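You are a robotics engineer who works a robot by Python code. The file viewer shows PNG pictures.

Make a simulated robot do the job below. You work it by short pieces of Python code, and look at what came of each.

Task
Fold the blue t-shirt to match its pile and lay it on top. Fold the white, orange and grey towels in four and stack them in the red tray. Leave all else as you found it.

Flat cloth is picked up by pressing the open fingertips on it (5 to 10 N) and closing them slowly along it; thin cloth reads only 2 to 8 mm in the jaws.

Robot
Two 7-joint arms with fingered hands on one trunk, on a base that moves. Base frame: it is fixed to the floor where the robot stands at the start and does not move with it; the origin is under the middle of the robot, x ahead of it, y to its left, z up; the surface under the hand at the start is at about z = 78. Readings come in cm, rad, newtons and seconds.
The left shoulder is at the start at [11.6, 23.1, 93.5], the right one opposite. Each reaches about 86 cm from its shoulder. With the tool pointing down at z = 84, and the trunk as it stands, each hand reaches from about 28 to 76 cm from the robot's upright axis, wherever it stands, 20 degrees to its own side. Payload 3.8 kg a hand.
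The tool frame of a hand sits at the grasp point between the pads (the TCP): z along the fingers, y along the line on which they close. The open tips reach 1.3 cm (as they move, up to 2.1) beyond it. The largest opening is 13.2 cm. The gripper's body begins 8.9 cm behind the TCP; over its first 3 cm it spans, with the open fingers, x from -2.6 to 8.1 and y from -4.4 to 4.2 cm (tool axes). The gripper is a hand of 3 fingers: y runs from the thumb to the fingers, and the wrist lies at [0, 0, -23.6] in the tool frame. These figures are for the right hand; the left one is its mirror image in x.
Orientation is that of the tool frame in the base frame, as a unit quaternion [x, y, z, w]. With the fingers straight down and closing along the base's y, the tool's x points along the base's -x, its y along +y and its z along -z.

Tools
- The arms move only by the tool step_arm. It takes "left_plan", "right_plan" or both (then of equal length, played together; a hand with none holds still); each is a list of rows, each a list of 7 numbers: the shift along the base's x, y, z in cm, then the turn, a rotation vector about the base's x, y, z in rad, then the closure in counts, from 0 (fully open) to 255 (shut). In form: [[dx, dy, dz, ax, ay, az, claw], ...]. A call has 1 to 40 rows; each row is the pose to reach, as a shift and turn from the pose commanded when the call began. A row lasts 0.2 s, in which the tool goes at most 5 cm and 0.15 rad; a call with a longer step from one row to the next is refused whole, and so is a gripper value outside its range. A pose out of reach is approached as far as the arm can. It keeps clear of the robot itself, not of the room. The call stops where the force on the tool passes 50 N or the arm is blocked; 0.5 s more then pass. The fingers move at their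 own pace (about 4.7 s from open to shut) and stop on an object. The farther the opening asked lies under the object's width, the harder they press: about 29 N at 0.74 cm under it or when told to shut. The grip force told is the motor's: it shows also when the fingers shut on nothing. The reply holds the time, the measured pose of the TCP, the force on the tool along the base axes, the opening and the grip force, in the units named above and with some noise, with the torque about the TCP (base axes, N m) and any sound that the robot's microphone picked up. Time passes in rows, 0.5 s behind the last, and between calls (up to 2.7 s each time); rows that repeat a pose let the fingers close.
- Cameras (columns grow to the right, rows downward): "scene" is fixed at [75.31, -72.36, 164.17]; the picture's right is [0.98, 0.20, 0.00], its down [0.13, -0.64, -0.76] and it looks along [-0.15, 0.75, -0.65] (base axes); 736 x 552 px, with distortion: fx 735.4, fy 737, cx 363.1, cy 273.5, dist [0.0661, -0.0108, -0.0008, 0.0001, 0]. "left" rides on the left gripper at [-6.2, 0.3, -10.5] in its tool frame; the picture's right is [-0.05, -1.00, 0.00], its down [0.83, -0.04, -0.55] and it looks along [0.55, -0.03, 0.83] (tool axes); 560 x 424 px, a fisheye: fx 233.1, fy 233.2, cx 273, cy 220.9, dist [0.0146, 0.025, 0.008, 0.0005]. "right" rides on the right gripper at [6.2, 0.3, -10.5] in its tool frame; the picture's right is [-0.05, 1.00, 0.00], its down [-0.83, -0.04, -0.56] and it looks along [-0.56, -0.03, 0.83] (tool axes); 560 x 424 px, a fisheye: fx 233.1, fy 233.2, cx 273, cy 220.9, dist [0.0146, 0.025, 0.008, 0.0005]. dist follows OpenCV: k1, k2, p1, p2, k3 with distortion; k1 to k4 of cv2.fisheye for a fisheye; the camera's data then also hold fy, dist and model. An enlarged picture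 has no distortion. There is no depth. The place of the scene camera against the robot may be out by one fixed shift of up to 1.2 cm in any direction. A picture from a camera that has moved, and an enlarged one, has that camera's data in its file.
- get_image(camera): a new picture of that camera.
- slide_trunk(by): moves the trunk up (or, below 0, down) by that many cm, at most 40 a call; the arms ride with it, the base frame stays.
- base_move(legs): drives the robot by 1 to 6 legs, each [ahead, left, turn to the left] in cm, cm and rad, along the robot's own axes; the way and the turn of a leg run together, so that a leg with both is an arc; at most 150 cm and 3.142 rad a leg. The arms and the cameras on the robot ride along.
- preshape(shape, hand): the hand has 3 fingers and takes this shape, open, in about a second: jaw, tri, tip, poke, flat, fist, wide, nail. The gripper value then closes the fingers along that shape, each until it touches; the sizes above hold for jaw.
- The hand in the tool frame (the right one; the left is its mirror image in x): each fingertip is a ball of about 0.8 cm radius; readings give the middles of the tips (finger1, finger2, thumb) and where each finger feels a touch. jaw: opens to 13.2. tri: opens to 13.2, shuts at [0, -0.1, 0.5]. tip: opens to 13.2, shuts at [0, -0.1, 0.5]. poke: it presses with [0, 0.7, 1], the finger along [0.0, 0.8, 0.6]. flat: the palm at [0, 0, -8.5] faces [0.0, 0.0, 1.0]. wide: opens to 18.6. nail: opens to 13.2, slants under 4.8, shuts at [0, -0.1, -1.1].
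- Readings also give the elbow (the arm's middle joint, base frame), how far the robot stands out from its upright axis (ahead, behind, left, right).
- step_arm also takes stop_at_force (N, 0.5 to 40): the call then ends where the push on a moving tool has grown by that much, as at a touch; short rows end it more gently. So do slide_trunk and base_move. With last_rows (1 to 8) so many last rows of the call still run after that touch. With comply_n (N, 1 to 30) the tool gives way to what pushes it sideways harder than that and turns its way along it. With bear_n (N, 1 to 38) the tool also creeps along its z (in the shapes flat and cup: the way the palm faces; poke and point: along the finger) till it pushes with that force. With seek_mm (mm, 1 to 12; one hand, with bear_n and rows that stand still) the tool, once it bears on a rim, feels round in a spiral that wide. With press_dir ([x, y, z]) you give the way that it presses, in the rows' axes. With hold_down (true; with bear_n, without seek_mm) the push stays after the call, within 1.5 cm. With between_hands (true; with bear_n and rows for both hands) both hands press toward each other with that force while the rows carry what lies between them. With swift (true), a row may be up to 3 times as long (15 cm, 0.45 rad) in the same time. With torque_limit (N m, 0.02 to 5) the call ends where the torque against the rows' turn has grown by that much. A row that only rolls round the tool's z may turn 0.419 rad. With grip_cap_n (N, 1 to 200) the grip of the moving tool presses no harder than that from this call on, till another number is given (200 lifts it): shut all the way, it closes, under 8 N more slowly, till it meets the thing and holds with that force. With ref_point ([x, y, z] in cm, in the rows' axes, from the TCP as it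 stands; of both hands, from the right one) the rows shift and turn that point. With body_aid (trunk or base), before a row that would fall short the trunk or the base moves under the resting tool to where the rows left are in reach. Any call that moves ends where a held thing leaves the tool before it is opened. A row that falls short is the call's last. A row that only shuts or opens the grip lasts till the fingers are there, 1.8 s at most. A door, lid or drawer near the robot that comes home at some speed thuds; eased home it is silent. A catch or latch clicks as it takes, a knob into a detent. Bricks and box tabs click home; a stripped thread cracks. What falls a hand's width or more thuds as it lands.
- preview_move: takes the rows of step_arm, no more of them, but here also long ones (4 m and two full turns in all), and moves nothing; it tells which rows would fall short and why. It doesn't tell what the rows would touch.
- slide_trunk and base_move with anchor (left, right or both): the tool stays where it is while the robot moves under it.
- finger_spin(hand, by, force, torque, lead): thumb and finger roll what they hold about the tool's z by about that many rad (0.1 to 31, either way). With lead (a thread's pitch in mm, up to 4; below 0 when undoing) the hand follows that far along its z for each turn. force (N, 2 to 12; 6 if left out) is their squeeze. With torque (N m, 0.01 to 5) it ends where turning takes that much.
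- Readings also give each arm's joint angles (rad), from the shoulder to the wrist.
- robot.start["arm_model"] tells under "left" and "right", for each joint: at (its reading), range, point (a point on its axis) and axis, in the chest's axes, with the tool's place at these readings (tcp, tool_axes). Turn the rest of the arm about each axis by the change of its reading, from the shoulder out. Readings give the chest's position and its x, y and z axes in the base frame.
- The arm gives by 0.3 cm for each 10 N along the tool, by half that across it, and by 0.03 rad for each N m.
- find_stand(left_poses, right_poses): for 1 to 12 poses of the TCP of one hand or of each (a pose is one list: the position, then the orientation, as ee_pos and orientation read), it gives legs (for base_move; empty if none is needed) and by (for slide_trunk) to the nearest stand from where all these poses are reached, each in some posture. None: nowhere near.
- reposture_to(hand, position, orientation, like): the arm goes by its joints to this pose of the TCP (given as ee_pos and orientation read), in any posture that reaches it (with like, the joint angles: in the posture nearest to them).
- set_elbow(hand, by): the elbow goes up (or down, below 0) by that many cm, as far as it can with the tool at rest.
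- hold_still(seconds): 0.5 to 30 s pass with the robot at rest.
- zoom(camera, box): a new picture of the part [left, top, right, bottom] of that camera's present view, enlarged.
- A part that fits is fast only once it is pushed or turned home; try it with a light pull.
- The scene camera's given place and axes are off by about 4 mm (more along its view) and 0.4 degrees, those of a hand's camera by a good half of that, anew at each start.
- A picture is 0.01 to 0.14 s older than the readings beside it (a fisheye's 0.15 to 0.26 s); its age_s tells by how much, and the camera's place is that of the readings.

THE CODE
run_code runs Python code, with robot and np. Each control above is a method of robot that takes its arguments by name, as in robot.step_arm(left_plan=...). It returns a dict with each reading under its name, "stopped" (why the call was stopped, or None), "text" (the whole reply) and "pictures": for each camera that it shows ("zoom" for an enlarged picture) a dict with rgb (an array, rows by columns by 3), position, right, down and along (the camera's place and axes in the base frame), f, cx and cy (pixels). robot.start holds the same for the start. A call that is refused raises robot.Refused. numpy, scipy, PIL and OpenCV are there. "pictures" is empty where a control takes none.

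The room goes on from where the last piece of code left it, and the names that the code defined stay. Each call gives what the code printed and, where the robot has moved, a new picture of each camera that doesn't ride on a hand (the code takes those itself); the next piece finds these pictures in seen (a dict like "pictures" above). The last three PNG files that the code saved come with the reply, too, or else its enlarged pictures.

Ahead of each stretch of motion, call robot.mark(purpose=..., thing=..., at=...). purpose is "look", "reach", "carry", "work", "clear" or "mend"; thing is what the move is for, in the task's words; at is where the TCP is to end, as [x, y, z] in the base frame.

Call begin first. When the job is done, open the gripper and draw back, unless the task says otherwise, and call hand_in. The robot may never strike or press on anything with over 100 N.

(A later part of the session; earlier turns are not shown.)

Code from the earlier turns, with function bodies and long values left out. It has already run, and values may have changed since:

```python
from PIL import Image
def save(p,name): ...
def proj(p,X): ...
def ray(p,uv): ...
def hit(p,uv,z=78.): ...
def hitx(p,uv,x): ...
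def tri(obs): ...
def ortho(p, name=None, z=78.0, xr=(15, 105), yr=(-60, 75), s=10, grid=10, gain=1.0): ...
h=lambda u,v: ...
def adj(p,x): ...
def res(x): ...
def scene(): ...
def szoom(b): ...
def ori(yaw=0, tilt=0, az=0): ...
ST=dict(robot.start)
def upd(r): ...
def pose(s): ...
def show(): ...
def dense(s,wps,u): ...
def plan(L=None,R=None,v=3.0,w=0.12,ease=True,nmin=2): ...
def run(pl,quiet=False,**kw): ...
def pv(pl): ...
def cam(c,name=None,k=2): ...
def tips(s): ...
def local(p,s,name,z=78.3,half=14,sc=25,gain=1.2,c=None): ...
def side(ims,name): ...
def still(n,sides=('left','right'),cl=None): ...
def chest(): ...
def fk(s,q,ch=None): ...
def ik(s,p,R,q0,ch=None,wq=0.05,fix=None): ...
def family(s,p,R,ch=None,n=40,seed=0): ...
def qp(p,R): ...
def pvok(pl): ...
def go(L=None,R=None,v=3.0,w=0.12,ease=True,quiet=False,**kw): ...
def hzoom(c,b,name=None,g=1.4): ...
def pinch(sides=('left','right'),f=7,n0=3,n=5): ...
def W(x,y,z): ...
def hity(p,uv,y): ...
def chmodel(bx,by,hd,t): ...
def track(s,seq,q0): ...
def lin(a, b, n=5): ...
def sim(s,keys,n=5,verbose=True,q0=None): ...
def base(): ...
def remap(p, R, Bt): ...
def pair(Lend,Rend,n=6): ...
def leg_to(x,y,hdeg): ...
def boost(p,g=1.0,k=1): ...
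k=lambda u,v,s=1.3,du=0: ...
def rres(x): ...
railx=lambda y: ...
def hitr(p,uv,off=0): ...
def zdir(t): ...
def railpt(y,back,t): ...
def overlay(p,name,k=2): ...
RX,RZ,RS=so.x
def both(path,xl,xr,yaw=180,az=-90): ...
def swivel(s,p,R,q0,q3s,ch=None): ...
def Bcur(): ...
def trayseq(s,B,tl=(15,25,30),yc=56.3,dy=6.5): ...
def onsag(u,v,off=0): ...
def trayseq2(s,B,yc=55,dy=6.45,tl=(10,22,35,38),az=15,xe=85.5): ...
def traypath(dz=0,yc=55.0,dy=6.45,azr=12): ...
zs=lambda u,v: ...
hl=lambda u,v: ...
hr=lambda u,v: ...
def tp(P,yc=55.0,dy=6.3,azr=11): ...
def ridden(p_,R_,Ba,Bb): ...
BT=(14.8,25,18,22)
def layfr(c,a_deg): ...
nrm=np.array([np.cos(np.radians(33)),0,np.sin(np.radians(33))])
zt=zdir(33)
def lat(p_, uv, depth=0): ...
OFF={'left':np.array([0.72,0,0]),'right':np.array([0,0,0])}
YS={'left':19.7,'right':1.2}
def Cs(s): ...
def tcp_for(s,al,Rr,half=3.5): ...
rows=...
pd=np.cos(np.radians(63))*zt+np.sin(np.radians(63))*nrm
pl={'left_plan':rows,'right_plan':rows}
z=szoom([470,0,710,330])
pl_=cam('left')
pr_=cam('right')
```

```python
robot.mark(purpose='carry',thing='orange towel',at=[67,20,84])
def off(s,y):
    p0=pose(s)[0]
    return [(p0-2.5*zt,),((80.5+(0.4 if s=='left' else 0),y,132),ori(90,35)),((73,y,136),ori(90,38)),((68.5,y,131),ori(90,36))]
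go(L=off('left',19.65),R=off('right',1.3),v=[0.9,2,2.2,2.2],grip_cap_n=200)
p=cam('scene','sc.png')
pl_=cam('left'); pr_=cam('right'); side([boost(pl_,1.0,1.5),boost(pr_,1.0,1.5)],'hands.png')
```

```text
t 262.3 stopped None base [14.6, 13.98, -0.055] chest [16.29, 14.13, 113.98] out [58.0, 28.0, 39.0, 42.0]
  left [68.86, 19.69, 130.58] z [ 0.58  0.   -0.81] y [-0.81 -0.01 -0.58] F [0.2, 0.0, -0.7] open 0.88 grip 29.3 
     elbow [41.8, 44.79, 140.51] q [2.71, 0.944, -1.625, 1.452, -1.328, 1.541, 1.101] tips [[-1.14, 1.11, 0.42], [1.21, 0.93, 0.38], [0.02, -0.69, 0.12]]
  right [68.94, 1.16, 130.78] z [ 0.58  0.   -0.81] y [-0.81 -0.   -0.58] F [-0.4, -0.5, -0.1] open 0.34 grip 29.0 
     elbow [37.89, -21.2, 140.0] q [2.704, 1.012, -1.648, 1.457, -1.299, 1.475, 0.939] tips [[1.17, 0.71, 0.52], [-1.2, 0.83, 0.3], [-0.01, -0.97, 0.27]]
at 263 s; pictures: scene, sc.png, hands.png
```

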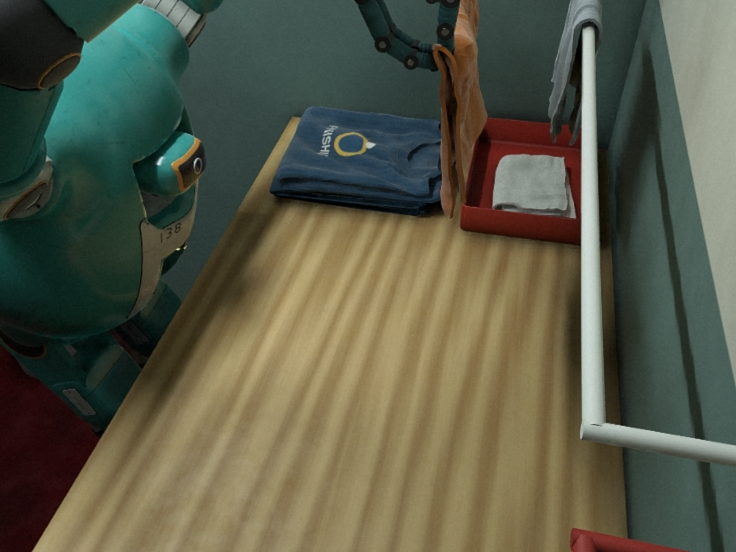

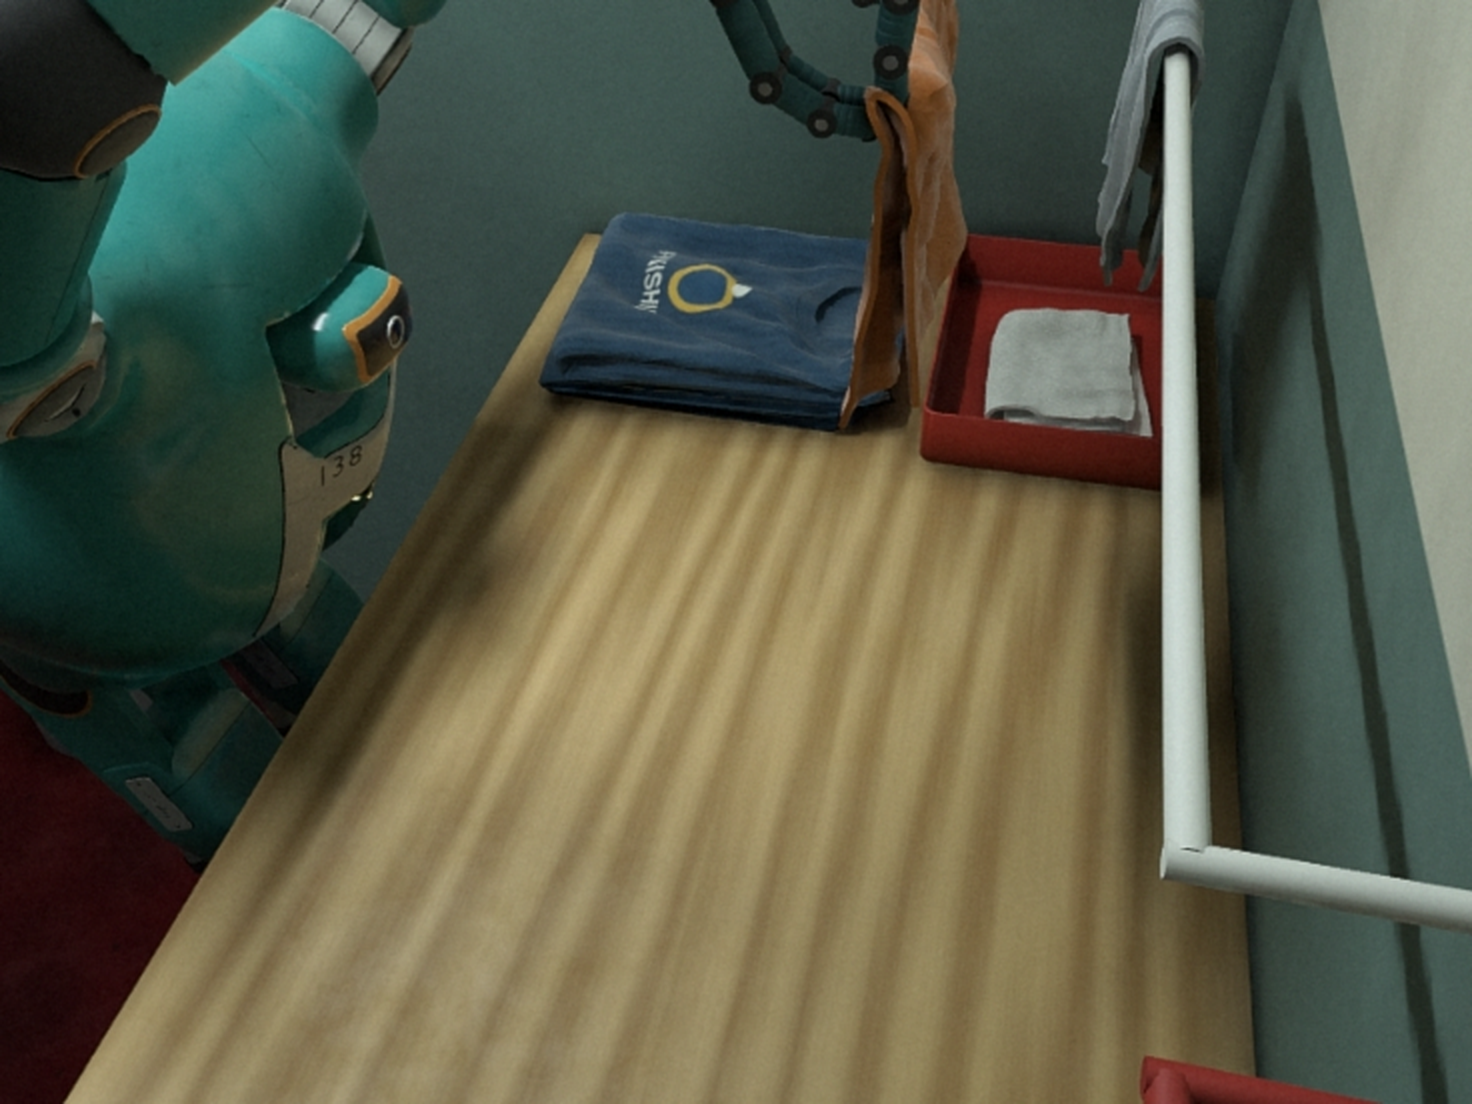

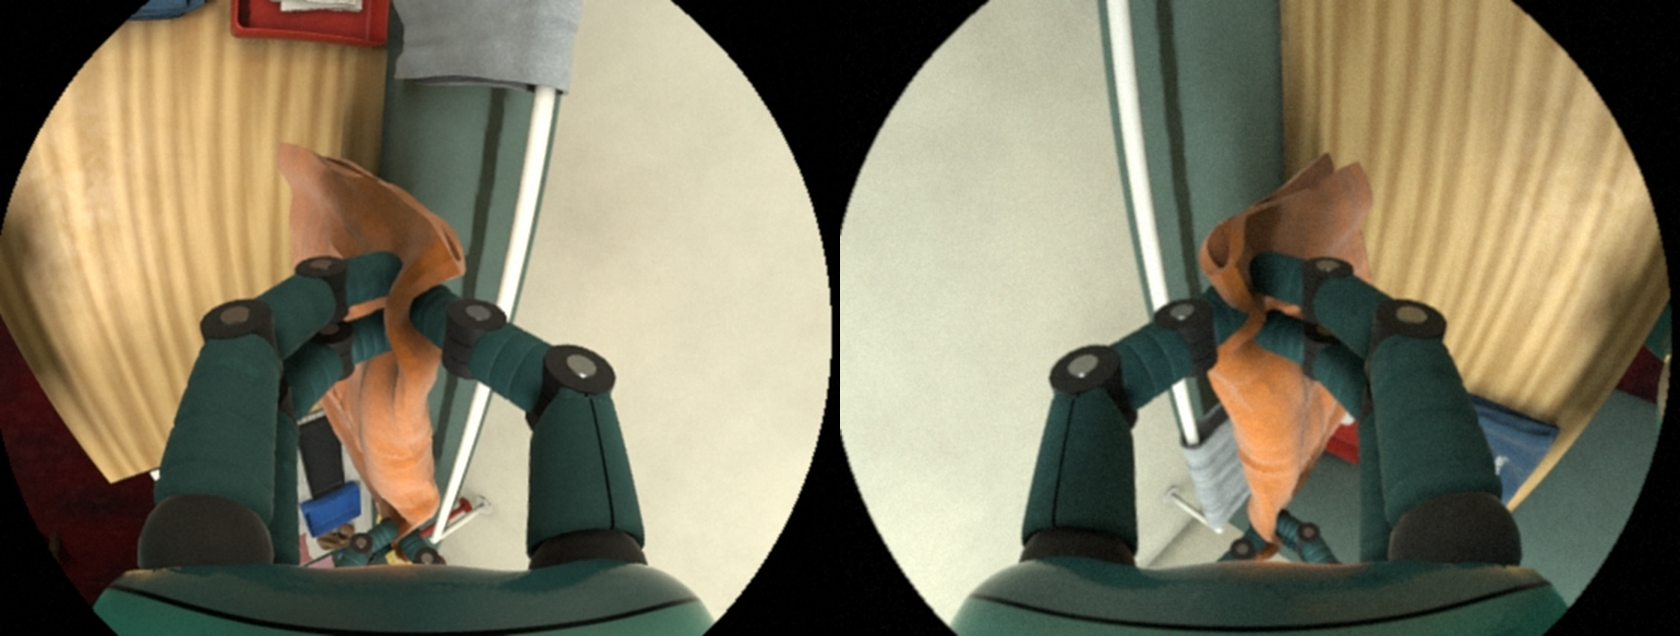

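```python
p=cam('scene'); z=szoom([380,20,560,240]); Image.fromarray(z['rgb']).resize((1104,828),Image.LANCZOS).save('z0.png')
print('front',hity(p,h(843,428),-1.8),'back',hity(p,h(915,405),-2.0))
F=layfr((79.5,4),-25); HW=9.2
Ls,Rs=pair((F(-3,HW,106),ori(65,28,-25)),(F(-3,-HW,106),ori(65,28,-25)),n=4)
P=[(-0.5,101,26),(-0.6,98.2,25),(-2.5,96,25),(-6,93.6,26),(-10,90.5,28),(-14,86.8,30),(-17,83.8,32)]
Lp=Ls+[(F(du,HW,zz),ori(65,t,-25)) for du,zz,t in P]; Rp=Rs+[(F(du,-HW,zz),ori(65,t,-25)) for du,zz,t in P]
go(L=Lp,R=Rp,v=[3,3,3,3,2.2,1.6,1.6,1.8,1.8,1.8,1.5])
p=cam('scene','sc.png')
pl_=cam('left'); pr_=cam('right'); side([boost(pl_,1.0,1.5),boost(pr_,1.0,1.5)],'hands.png')
```

```text
front [ 68.28  -1.8  111.77] back [ 72.38  -2.   114.14]
t 272.5 stopped None base [14.6, 13.97, -0.055] chest [16.34, 14.11, 113.93] out [56.0, 28.0, 45.0, 35.0]
  left [68.04, 19.47, 83.79] z [ 0.48 -0.22 -0.85] y [-0.77  0.36 -0.53] F [0.3, -0.2, -1.2] open 0.87 grip 29.0 
     elbow [51.68, 49.72, 119.49] q [1.913, 0.946, -1.871, 2.0, -2.286, 0.848, 1.461] tips [[-1.14, 1.11, 0.42], [1.21, 0.93, 0.38], [0.03, -0.56, 0.15]]
  right [60.19, 2.9, 83.75] z [ 0.48 -0.22 -0.85] y [-0.77  0.37 -0.53] F [-0.3, -0.5, -0.1] open 0.34 grip 28.9 
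     elbow [50.61, -14.79, 122.89] q [2.108, 0.648, -2.005, 2.096, -2.089, 1.269, 2.447] tips [[1.17, 0.71, 0.52], [-1.19, 0.75, 0.46], [-0.03, -0.81, 0.16]]
at 273 s; pictures: scene, z0.png, sc.png, hands.png
```

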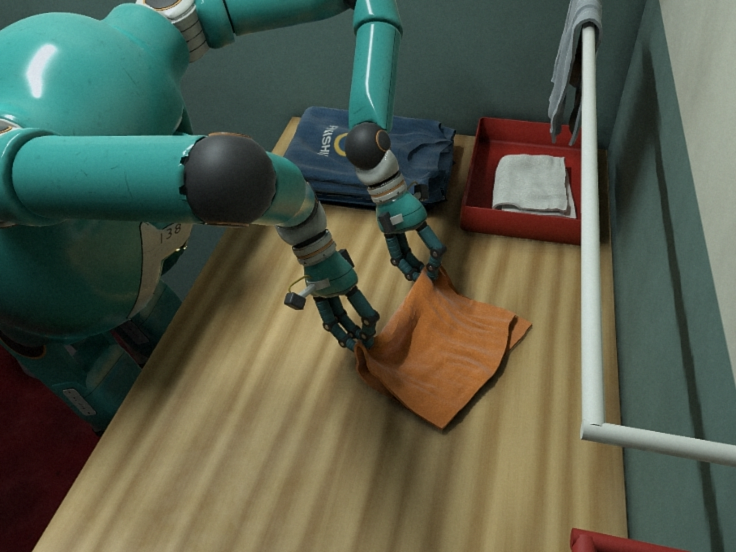

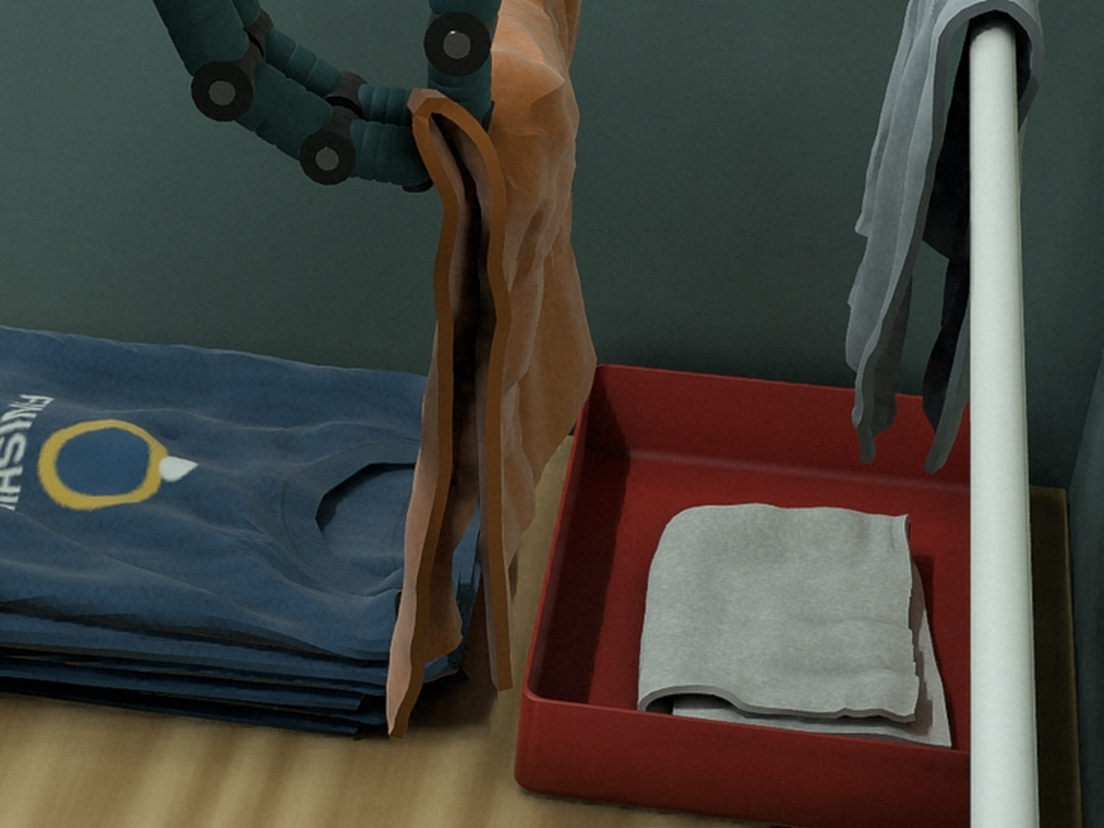

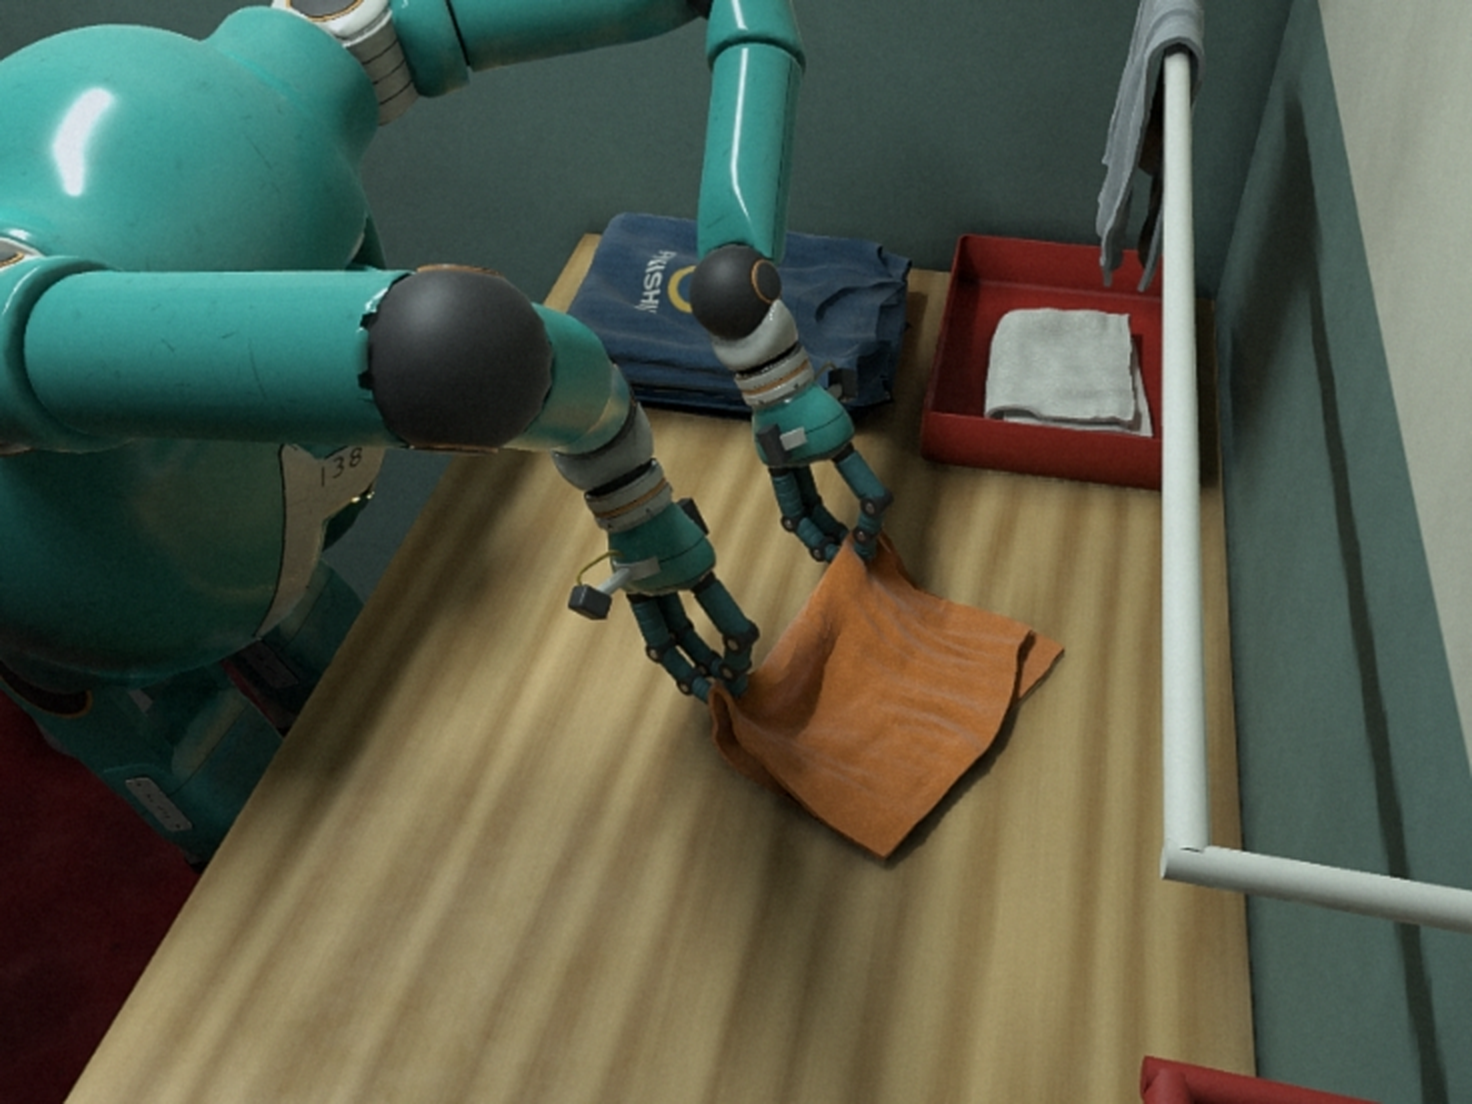

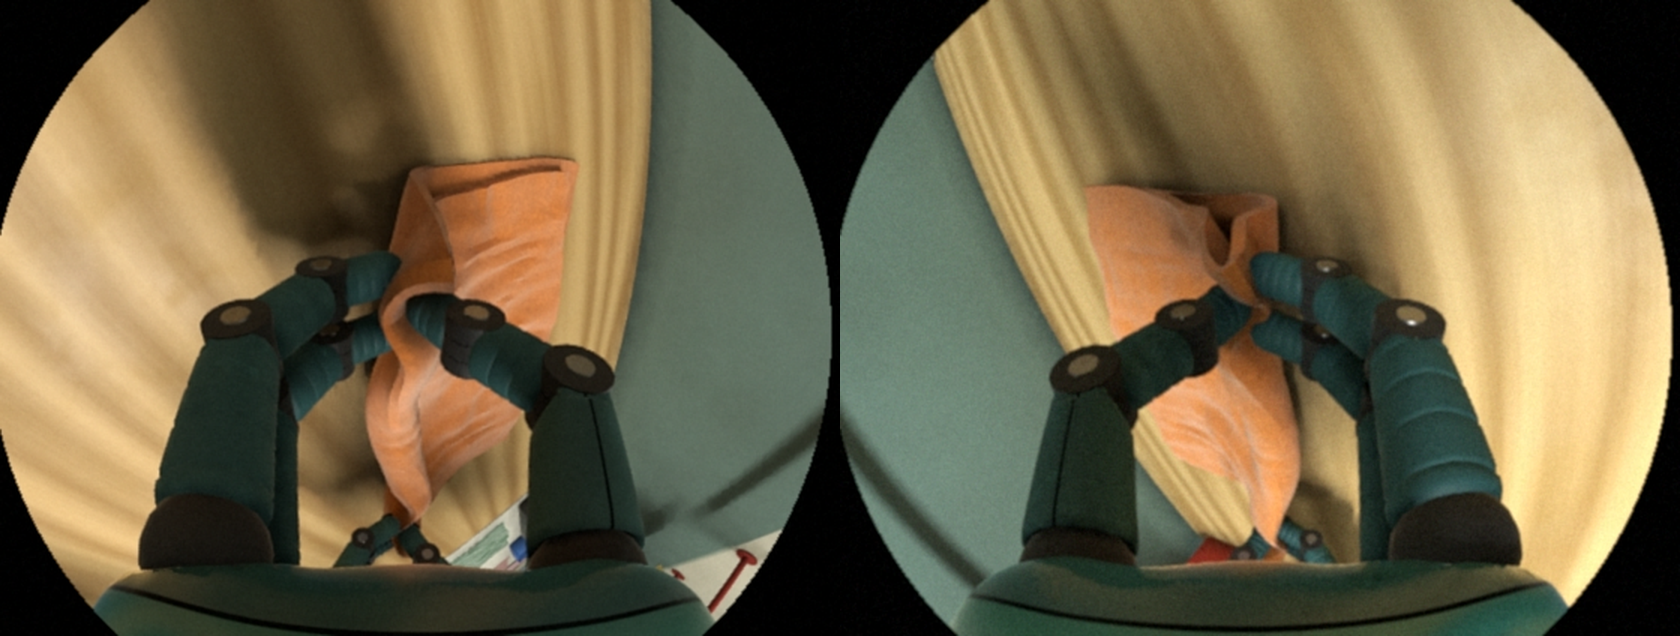

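```python
robot.mark(purpose='clear',thing='orange towel',at=[66,19,90])
A=[(-18.3,9.7,82.9,32,255),(-19.0,9.7,82.7,30,205),(-19.6,9.7,83.0,27,180),(-21.0,9.6,85.2,22,160)]
mk=lambda sg:[(F(du,sg*dv,zz),ori(65,t,-25),c) for du,dv,zz,t,c in A]
go(L=mk(1)+[(F(-21.5,8.5,90),ori(90,8,-25),135)],R=mk(-1)+[(F(-19.5,-9.5,90),ori(90,8,-25),135)],v=[0.8,0.6,0.6,1.4,2.2])
p=cam('scene','sc.png')
ortho(p,'o.png',z=78.7,xr=(50,92),yr=(-16,30),s=22,grid=2,gain=1.25)
```

```text
t 276.3 stopped None base [14.6, 13.97, -0.055] chest [16.34, 14.09, 113.92] out [55.0, 28.0, 43.0, 40.0]
  left [63.55, 20.78, 90.0] z [ 0.13 -0.06 -0.99] y [-0.99 -0.   -0.13] F [0.4, 0.3, -0.7] open 6.16 grip 0.1 
     elbow [51.0, 48.09, 125.1] q [2.108, 0.946, -1.817, 1.883, -1.468, 1.054, 1.382] tips [[-1.15, 3.92, 0.5], [1.18, 3.96, 0.51], [0.03, -4.03, 0.46]]
  right [57.78, 3.61, 90.02] z [ 0.13 -0.06 -0.99] y [-0.99 -0.   -0.13] F [-0.4, -0.6, 0.0] open 6.14 grip 0.0 
     elbow [47.69, -20.68, 127.1] q [2.192, 0.874, -1.862, 2.019, -1.501, 1.114, 1.485] tips [[1.18, 3.88, 0.44], [-1.25, 3.93, 0.55], [0.02, -4.03, 0.42]]
at 276 s; pictures: scene, sc.png, o.png
```

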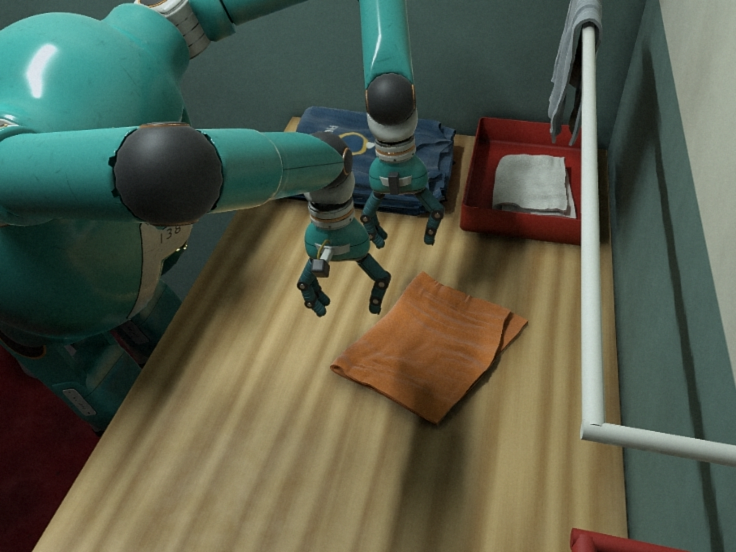

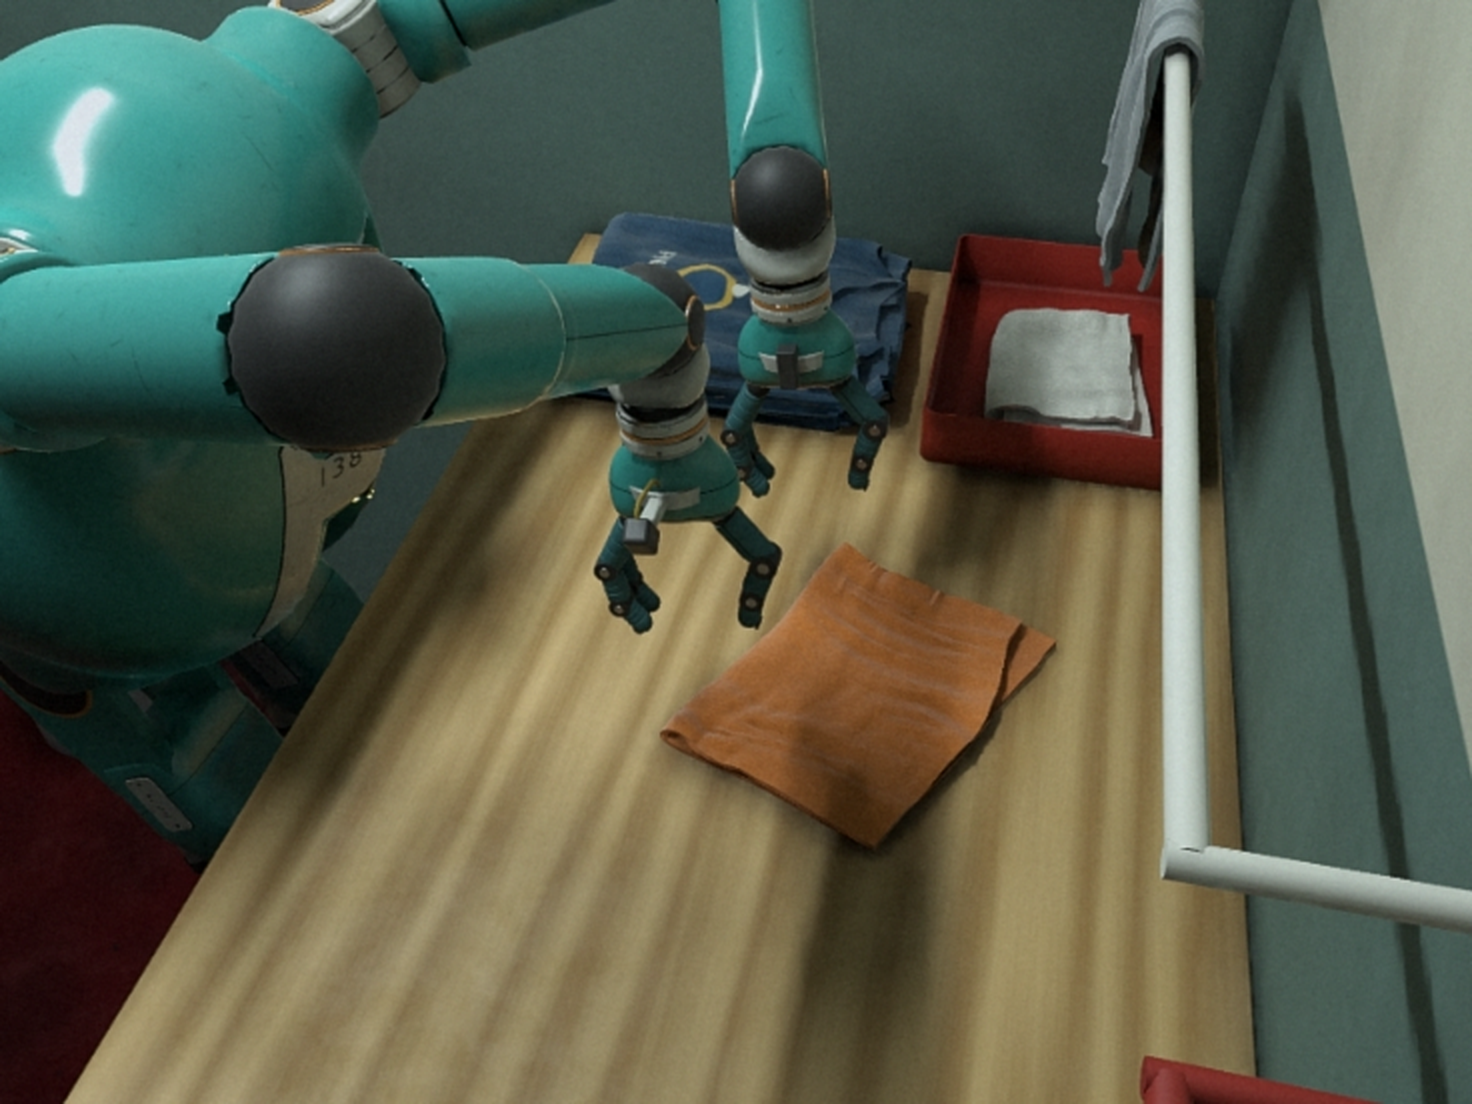

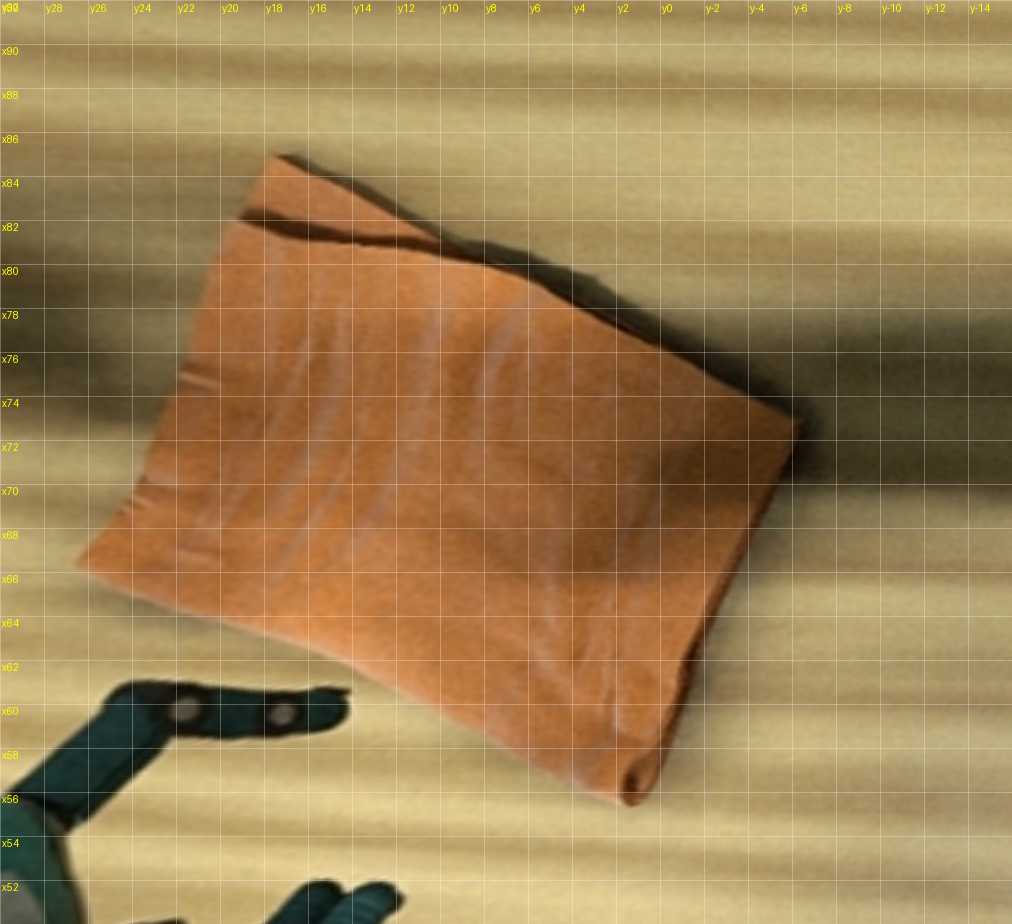

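```python
robot.mark(purpose='reach',thing='orange towel',at=[64.4,11.8,79.8])
go(L=[((63.8,16.5,89),ori(122)),((64.3,12.2,84),ori(153)),((64.4,11.8,80.9),ori(157.5))],R=[((69,2.6,89),ori(122)),((75.8,6.3,84),ori(153)),((76.1,6.9,80.9),ori(157.5))],quiet=True)
r=go(L=[((64.4,11.8,79.7),)],R=[((76.1,6.9,79.7),)],v=0.5,ease=False,stop_at_force=5)
pl_=cam('left'); pr_=cam('right')
side([local(pl_,'left',None,z=78.8,half=17,sc=21,gain=1.1),local(pr_,'right',None,z=78.8,half=17,sc=21,gain=1.1)],'hands.png')
```

```text
t 280.3 stopped None base [14.6, 13.98, -0.055] chest [16.23, 14.15, 113.98] out [70.0, 28.0, 31.0, 30.0]
  left [64.46, 11.81, 79.91] z [-0. -0. -1.] y [-0.38 -0.93  0.  ] F [0.0, 1.3, 3.9] open 6.17 grip 0.1 
     elbow [54.21, 35.58, 118.51] q [1.997, 0.506, -1.906, 1.421, -1.297, 1.011, 2.454] tips [[-1.15, 3.92, 0.5], [1.18, 3.96, 0.51], [0.03, -4.03, 0.46]]
  right [76.06, 6.91, 79.87] z [ 0. -0. -1.] y [-0.38 -0.93  0.  ] F [-0.8, -0.1, 3.5] open 6.15 grip 0.0 
     elbow [51.8, -8.3, 111.82] q [1.813, 0.365, -1.677, 0.735, -1.318, 1.26, -0.518] tips [[1.18, 3.88, 0.44], [-1.25, 3.93, 0.55], [0.02, -4.03, 0.42]]
at 280 s; pictures: scene, hands.png
```

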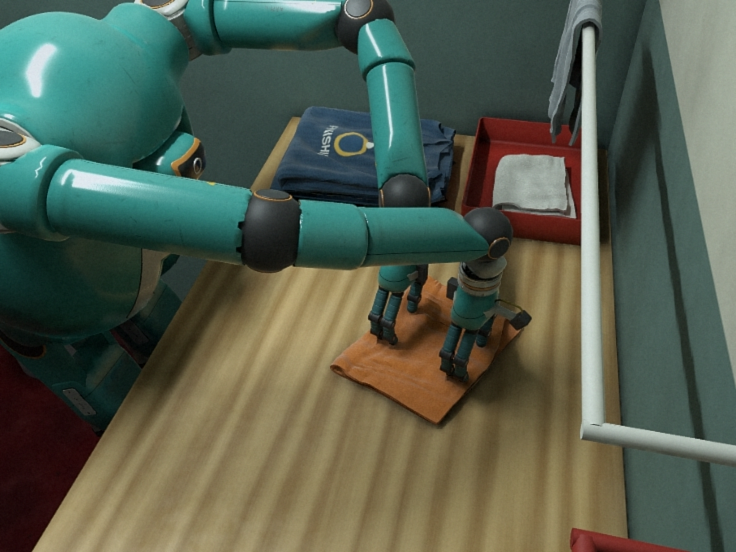

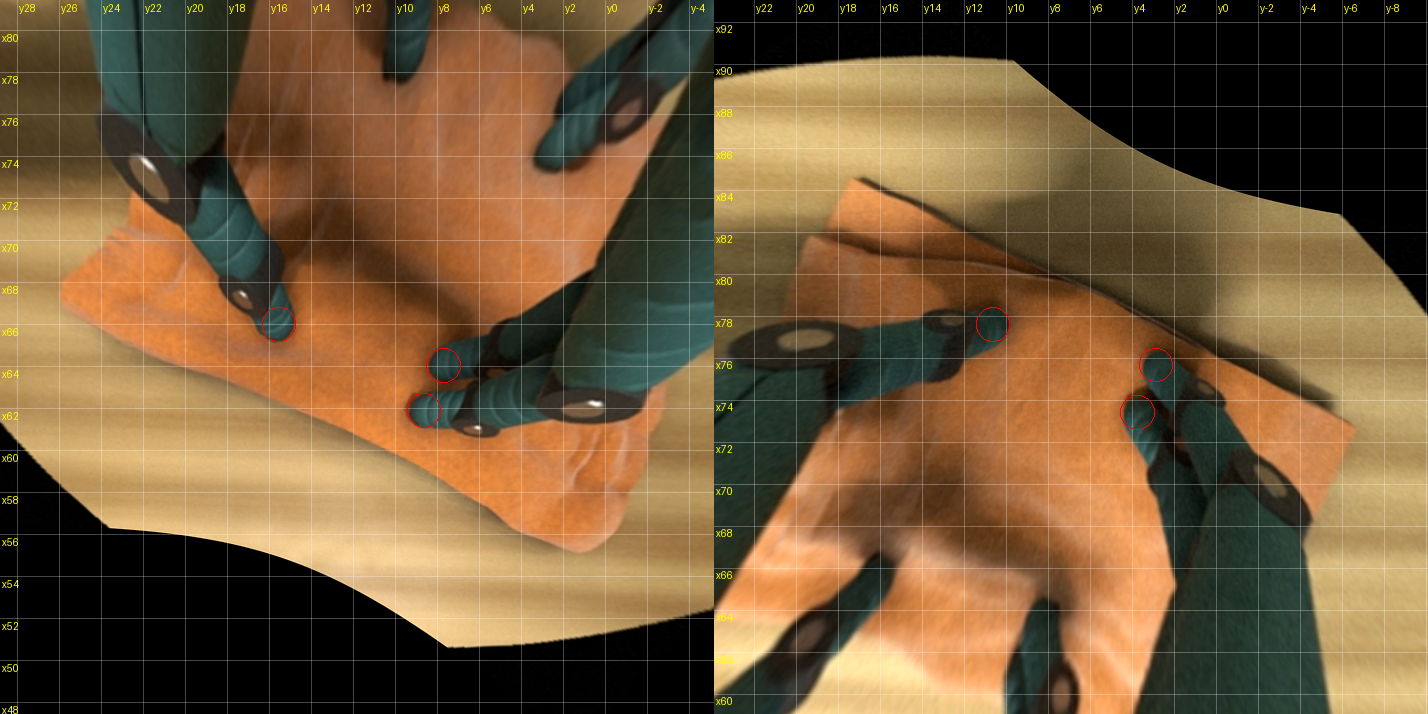

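```python
robot.mark(purpose='work',thing='orange towel',at=[64.4,11.8,97])
pinch(f=9,n0=2,n=5)
hzoom('right',[150,40,420,300],'hr.png',1.1); hzoom('left',[150,40,420,300],'hl.png',1.1)
if min(ST['left_opening'],ST['right_opening'])>0.95:
    go(L=[((64.45,11.8,84),),((64.0,12.6,97),)],R=[((76.0,6.93,84),),((75.3,7.85,97),)],v=[1.5,2.5])
    pl_=cam('left'); pr_=cam('right'); side([boost(pl_,1.0,1.5),boost(pr_,1.0,1.5)],'hands.png')
```

```text
t 285.4 stopped None base [14.6, 13.98, -0.055] chest [16.16, 14.1, 113.98] out [70.0, 28.0, 31.0, 30.0]
  left [64.52, 11.64, 79.81] z [ 0.   -0.01 -1.  ] y [-0.38 -0.92  0.  ] F [1.4, -0.6, 9.2] open 0.88 grip 28.6 
     elbow [54.29, 35.6, 118.4] q [1.995, 0.504, -1.906, 1.417, -1.3, 1.005, 2.452] tips [[-1.23, 0.54, 0.51], [1.16, 0.72, 0.57], [0.04, -1.65, 0.23]]
  right [76.06, 6.83, 79.66] z [ 0. -0. -1.] y [-0.38 -0.93  0.  ] F [-4.0, -0.9, 9.7] open 1.36 grip 29.1 
     elbow [51.8, -8.28, 111.69] q [1.81, 0.363, -1.677, 0.73, -1.319, 1.258, -0.522] tips [[1.23, 1.01, 0.3], [-1.11, 0.8, 0.33], [-0.04, -1.07, 0.23]]
at 285 s; pictures: scene, hr.png, hl.png
```

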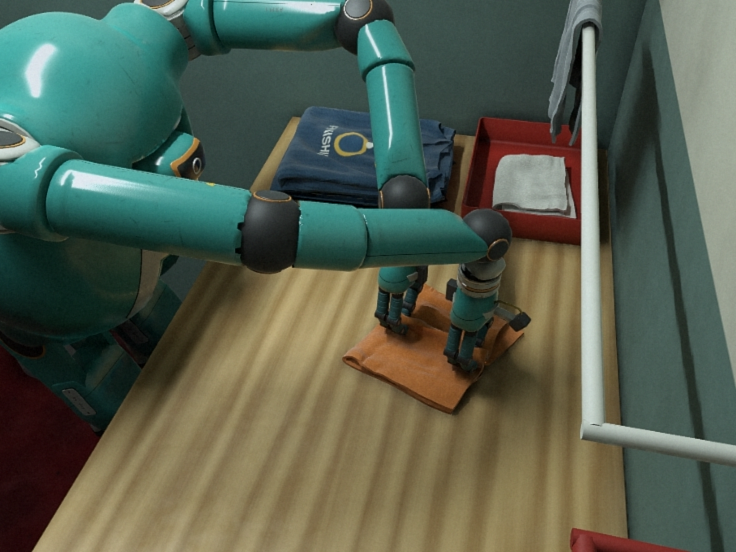

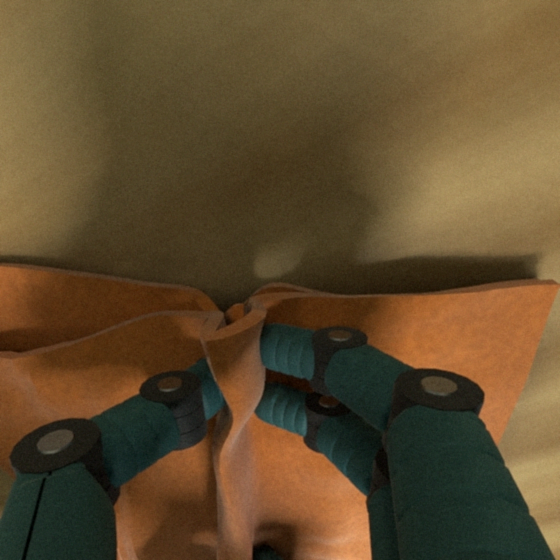

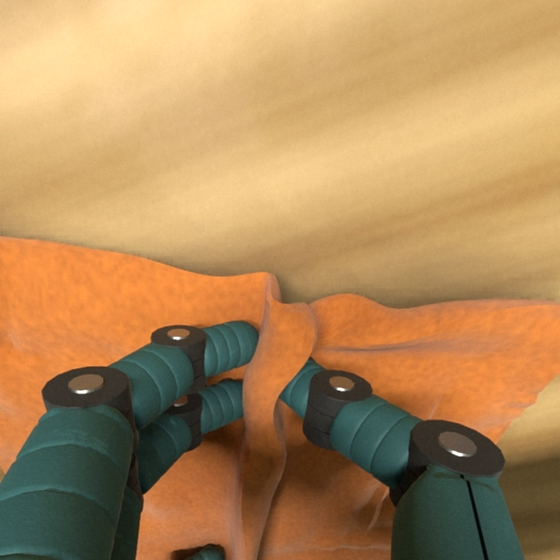

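```python
go(L=[((64.55,11.7,84),),((64.0,12.6,97),)],R=[((75.95,6.9,84),),((75.3,7.85,97),)],v=[1.5,2.5])
pl_=cam('left'); pr_=cam('right'); side([boost(pl_,1.0,1.5),boost(pr_,1.0,1.5)],'hands.png')
z=szoom([330,220,560,400]); Image.fromarray(z['rgb']).resize((1104,828),Image.LANCZOS).save('z.png')
```

```text
t 288.5 stopped None base [14.6, 13.98, -0.055] chest [16.31, 14.1, 113.96] out [70.0, 28.0, 34.0, 31.0]
  left [63.94, 12.77, 96.48] z [ 0. -0. -1.] y [-0.38 -0.93  0.  ] F [1.3, 0.1, -0.9] open 0.82 grip 28.6 
     elbow [51.9, 39.11, 127.89] q [2.239, 0.688, -1.768, 1.538, -1.124, 1.264, 2.417] tips [[-1.23, 0.54, 0.51], [1.12, 0.62, 0.55], [0.02, -1.46, 0.21]]
  right [75.29, 7.89, 96.56] z [ 0.   -0.01 -1.  ] y [-0.38 -0.92  0.01] F [-1.4, 0.2, -0.3] open 1.3 grip 28.8 
     elbow [51.39, -9.88, 121.41] q [2.063, 0.497, -1.592, 0.885, -1.243, 1.499, -0.44] tips [[1.18, 0.88, 0.31], [-1.11, 0.8, 0.33], [-0.04, -1.07, 0.23]]
at 289 s; pictures: scene, hands.png, z.png
```

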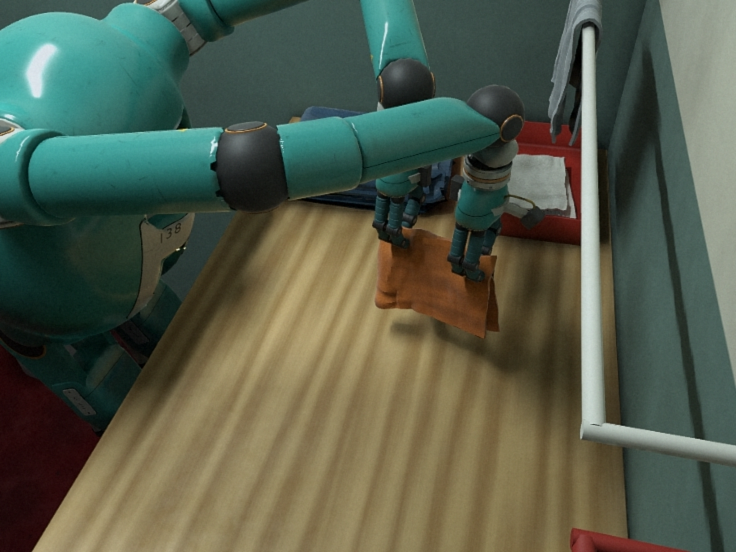

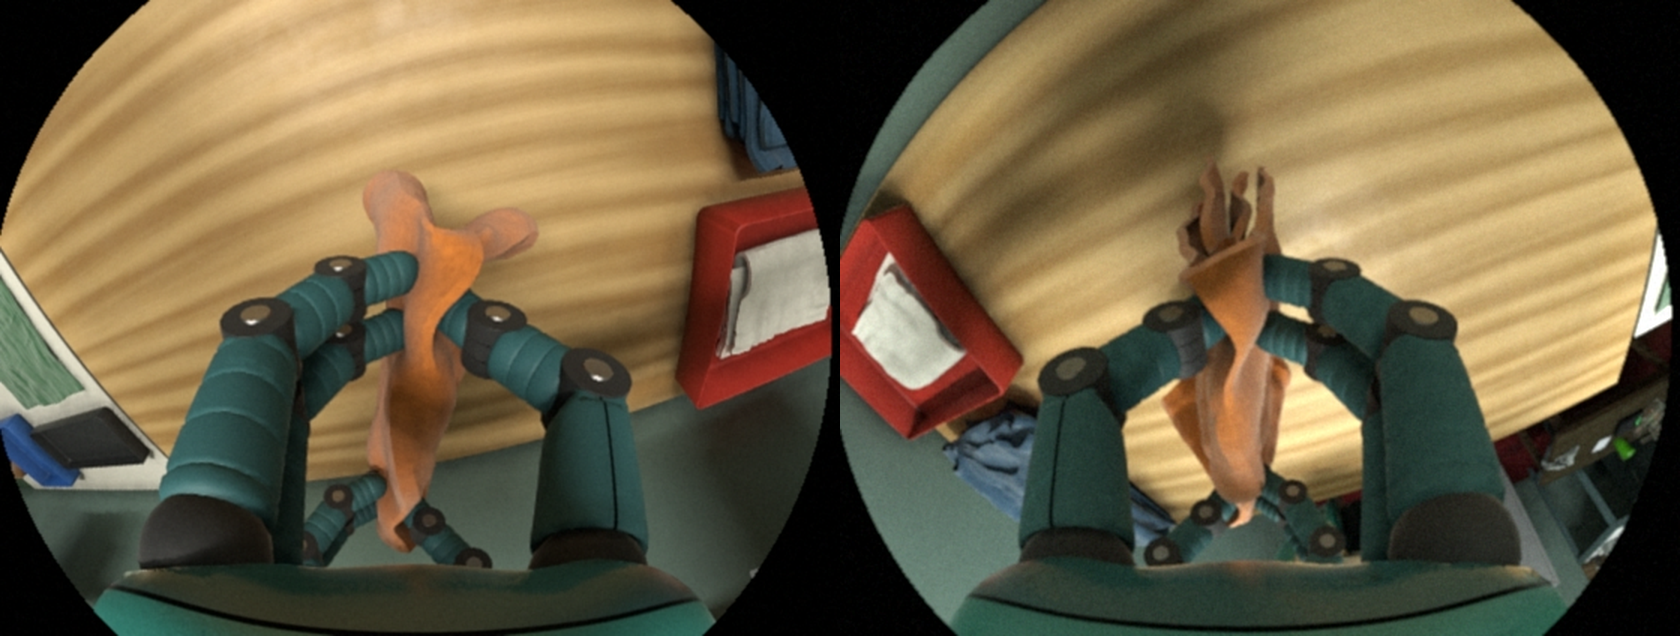

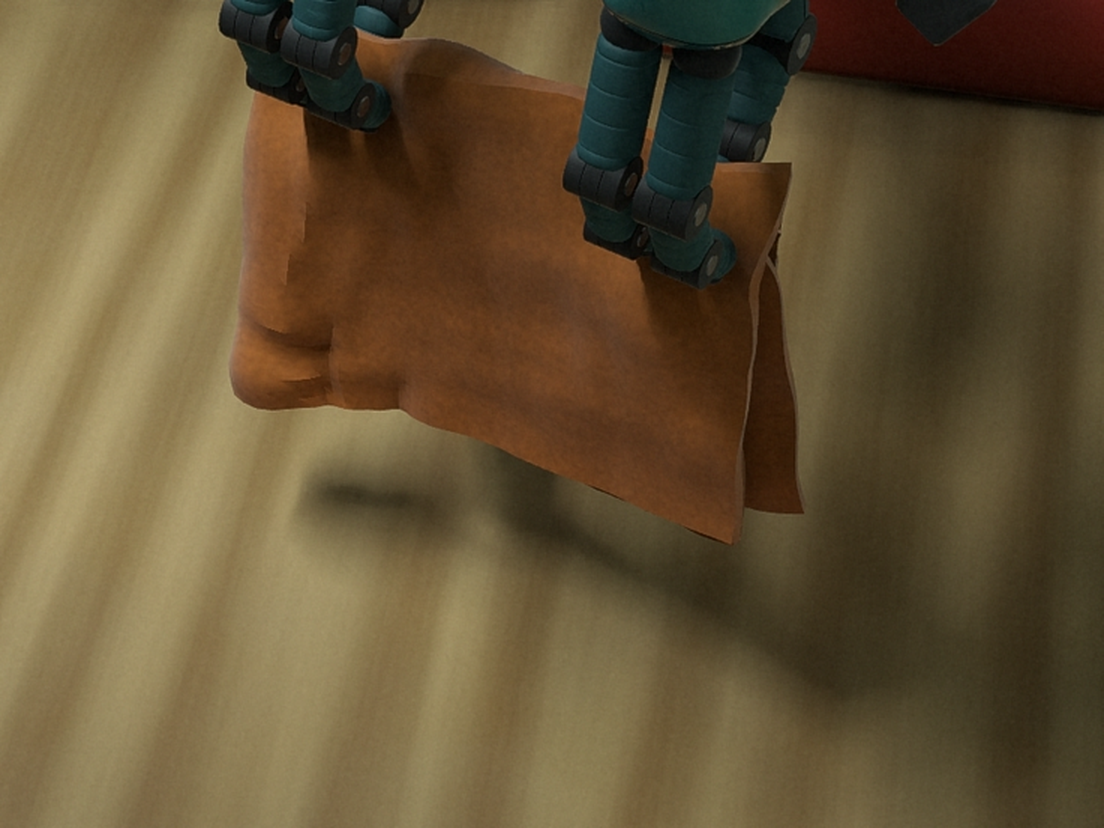

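```python
robot.mark(purpose='carry',thing='orange towel',at=[81.3,61.1,86.6])
B0=Bcur()
Le=ridden((68,50.1,101),ori(90,3),BT,B0); Re=ridden((68,37.9,101),ori(90,3),BT,B0)
Ls,Rs=pair(Le,Re,n=6)
go(L=Ls,R=Rs,v=3,w=0.125,quiet=True); print(ST['stopped'],ST['left_wrist_force'],ST['right_wrist_force'],ST['left_elbow'])
if not ST['stopped']:
    upd(robot.base_move(legs=[leg_to(*BT[:3])])); show()
    PO=[(73,101.5,10),(79.5,99,25),(86,95.3,42),(90.3,94.5,50),(91.6,93.2,54),(91.2,91.4,53)]
    print(pvok(plan(**tp(PO,yc=55.1,dy=6.0,azr=11))))
    for s,key in(('left','L'),('right','R')):
        r_=sim(s,[(pose(s)[0],pose(s)[1],Bcur())]+[(a_,r_,Bcur()) for a_,r_ in tp(PO,yc=55.1,dy=6.0)[key]],verbose=False); print('  ',s,[(round(float(a_),1),round(b__)) for a_,b__ in r_])
```

```text
None [-0.2, -0.6, -1.0] [-0.1, 0.8, 0.0] [52.58, 41.4, 125.3]
t 295.2 stopped None base [15.03, 25.47, 0.318] chest [16.4, 25.74, 113.92] out [64.0, 28.0, 37.0, 36.0]
  left [67.91, 50.1, 101.0] z [ 0.05 -0.   -1.  ] y [-1.    0.01 -0.05] F [0.4, -0.3, -0.7] open 0.75 grip 28.8 
     elbow [40.39, 64.3, 125.31] q [2.131, 0.74, -1.585, 1.227, -1.234, 1.47, 0.583] tips [[-1.23, 0.54, 0.51], [1.21, 0.51, 0.5], [0.01, -1.34, 0.24]]
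  right [68.06, 38.01, 100.99] z [ 0.06  0.   -1.  ] y [-1.   -0.   -0.06] F [-0.5, 0.7, -0.1] open 1.22 grip 29.1 
     elbow [57.19, 9.8, 128.5] q [2.255, 0.723, -1.737, 1.372, -1.136, 1.377, 1.34] tips [[1.24, 0.84, 0.31], [-1.23, 0.66, 0.27], [-0.02, -1.11, 0.26]]
True
   left [(0.0, 67), (0.0, 67), (0.0, 67), (0.0, 66), (0.0, 64), (0.0, 63)]
   right [(0.0, 22), (0.0, 22), (0.0, 21), (0.0, 23), (0.0, 23), (0.0, 23)]
at 295 s; pictures: scene
```

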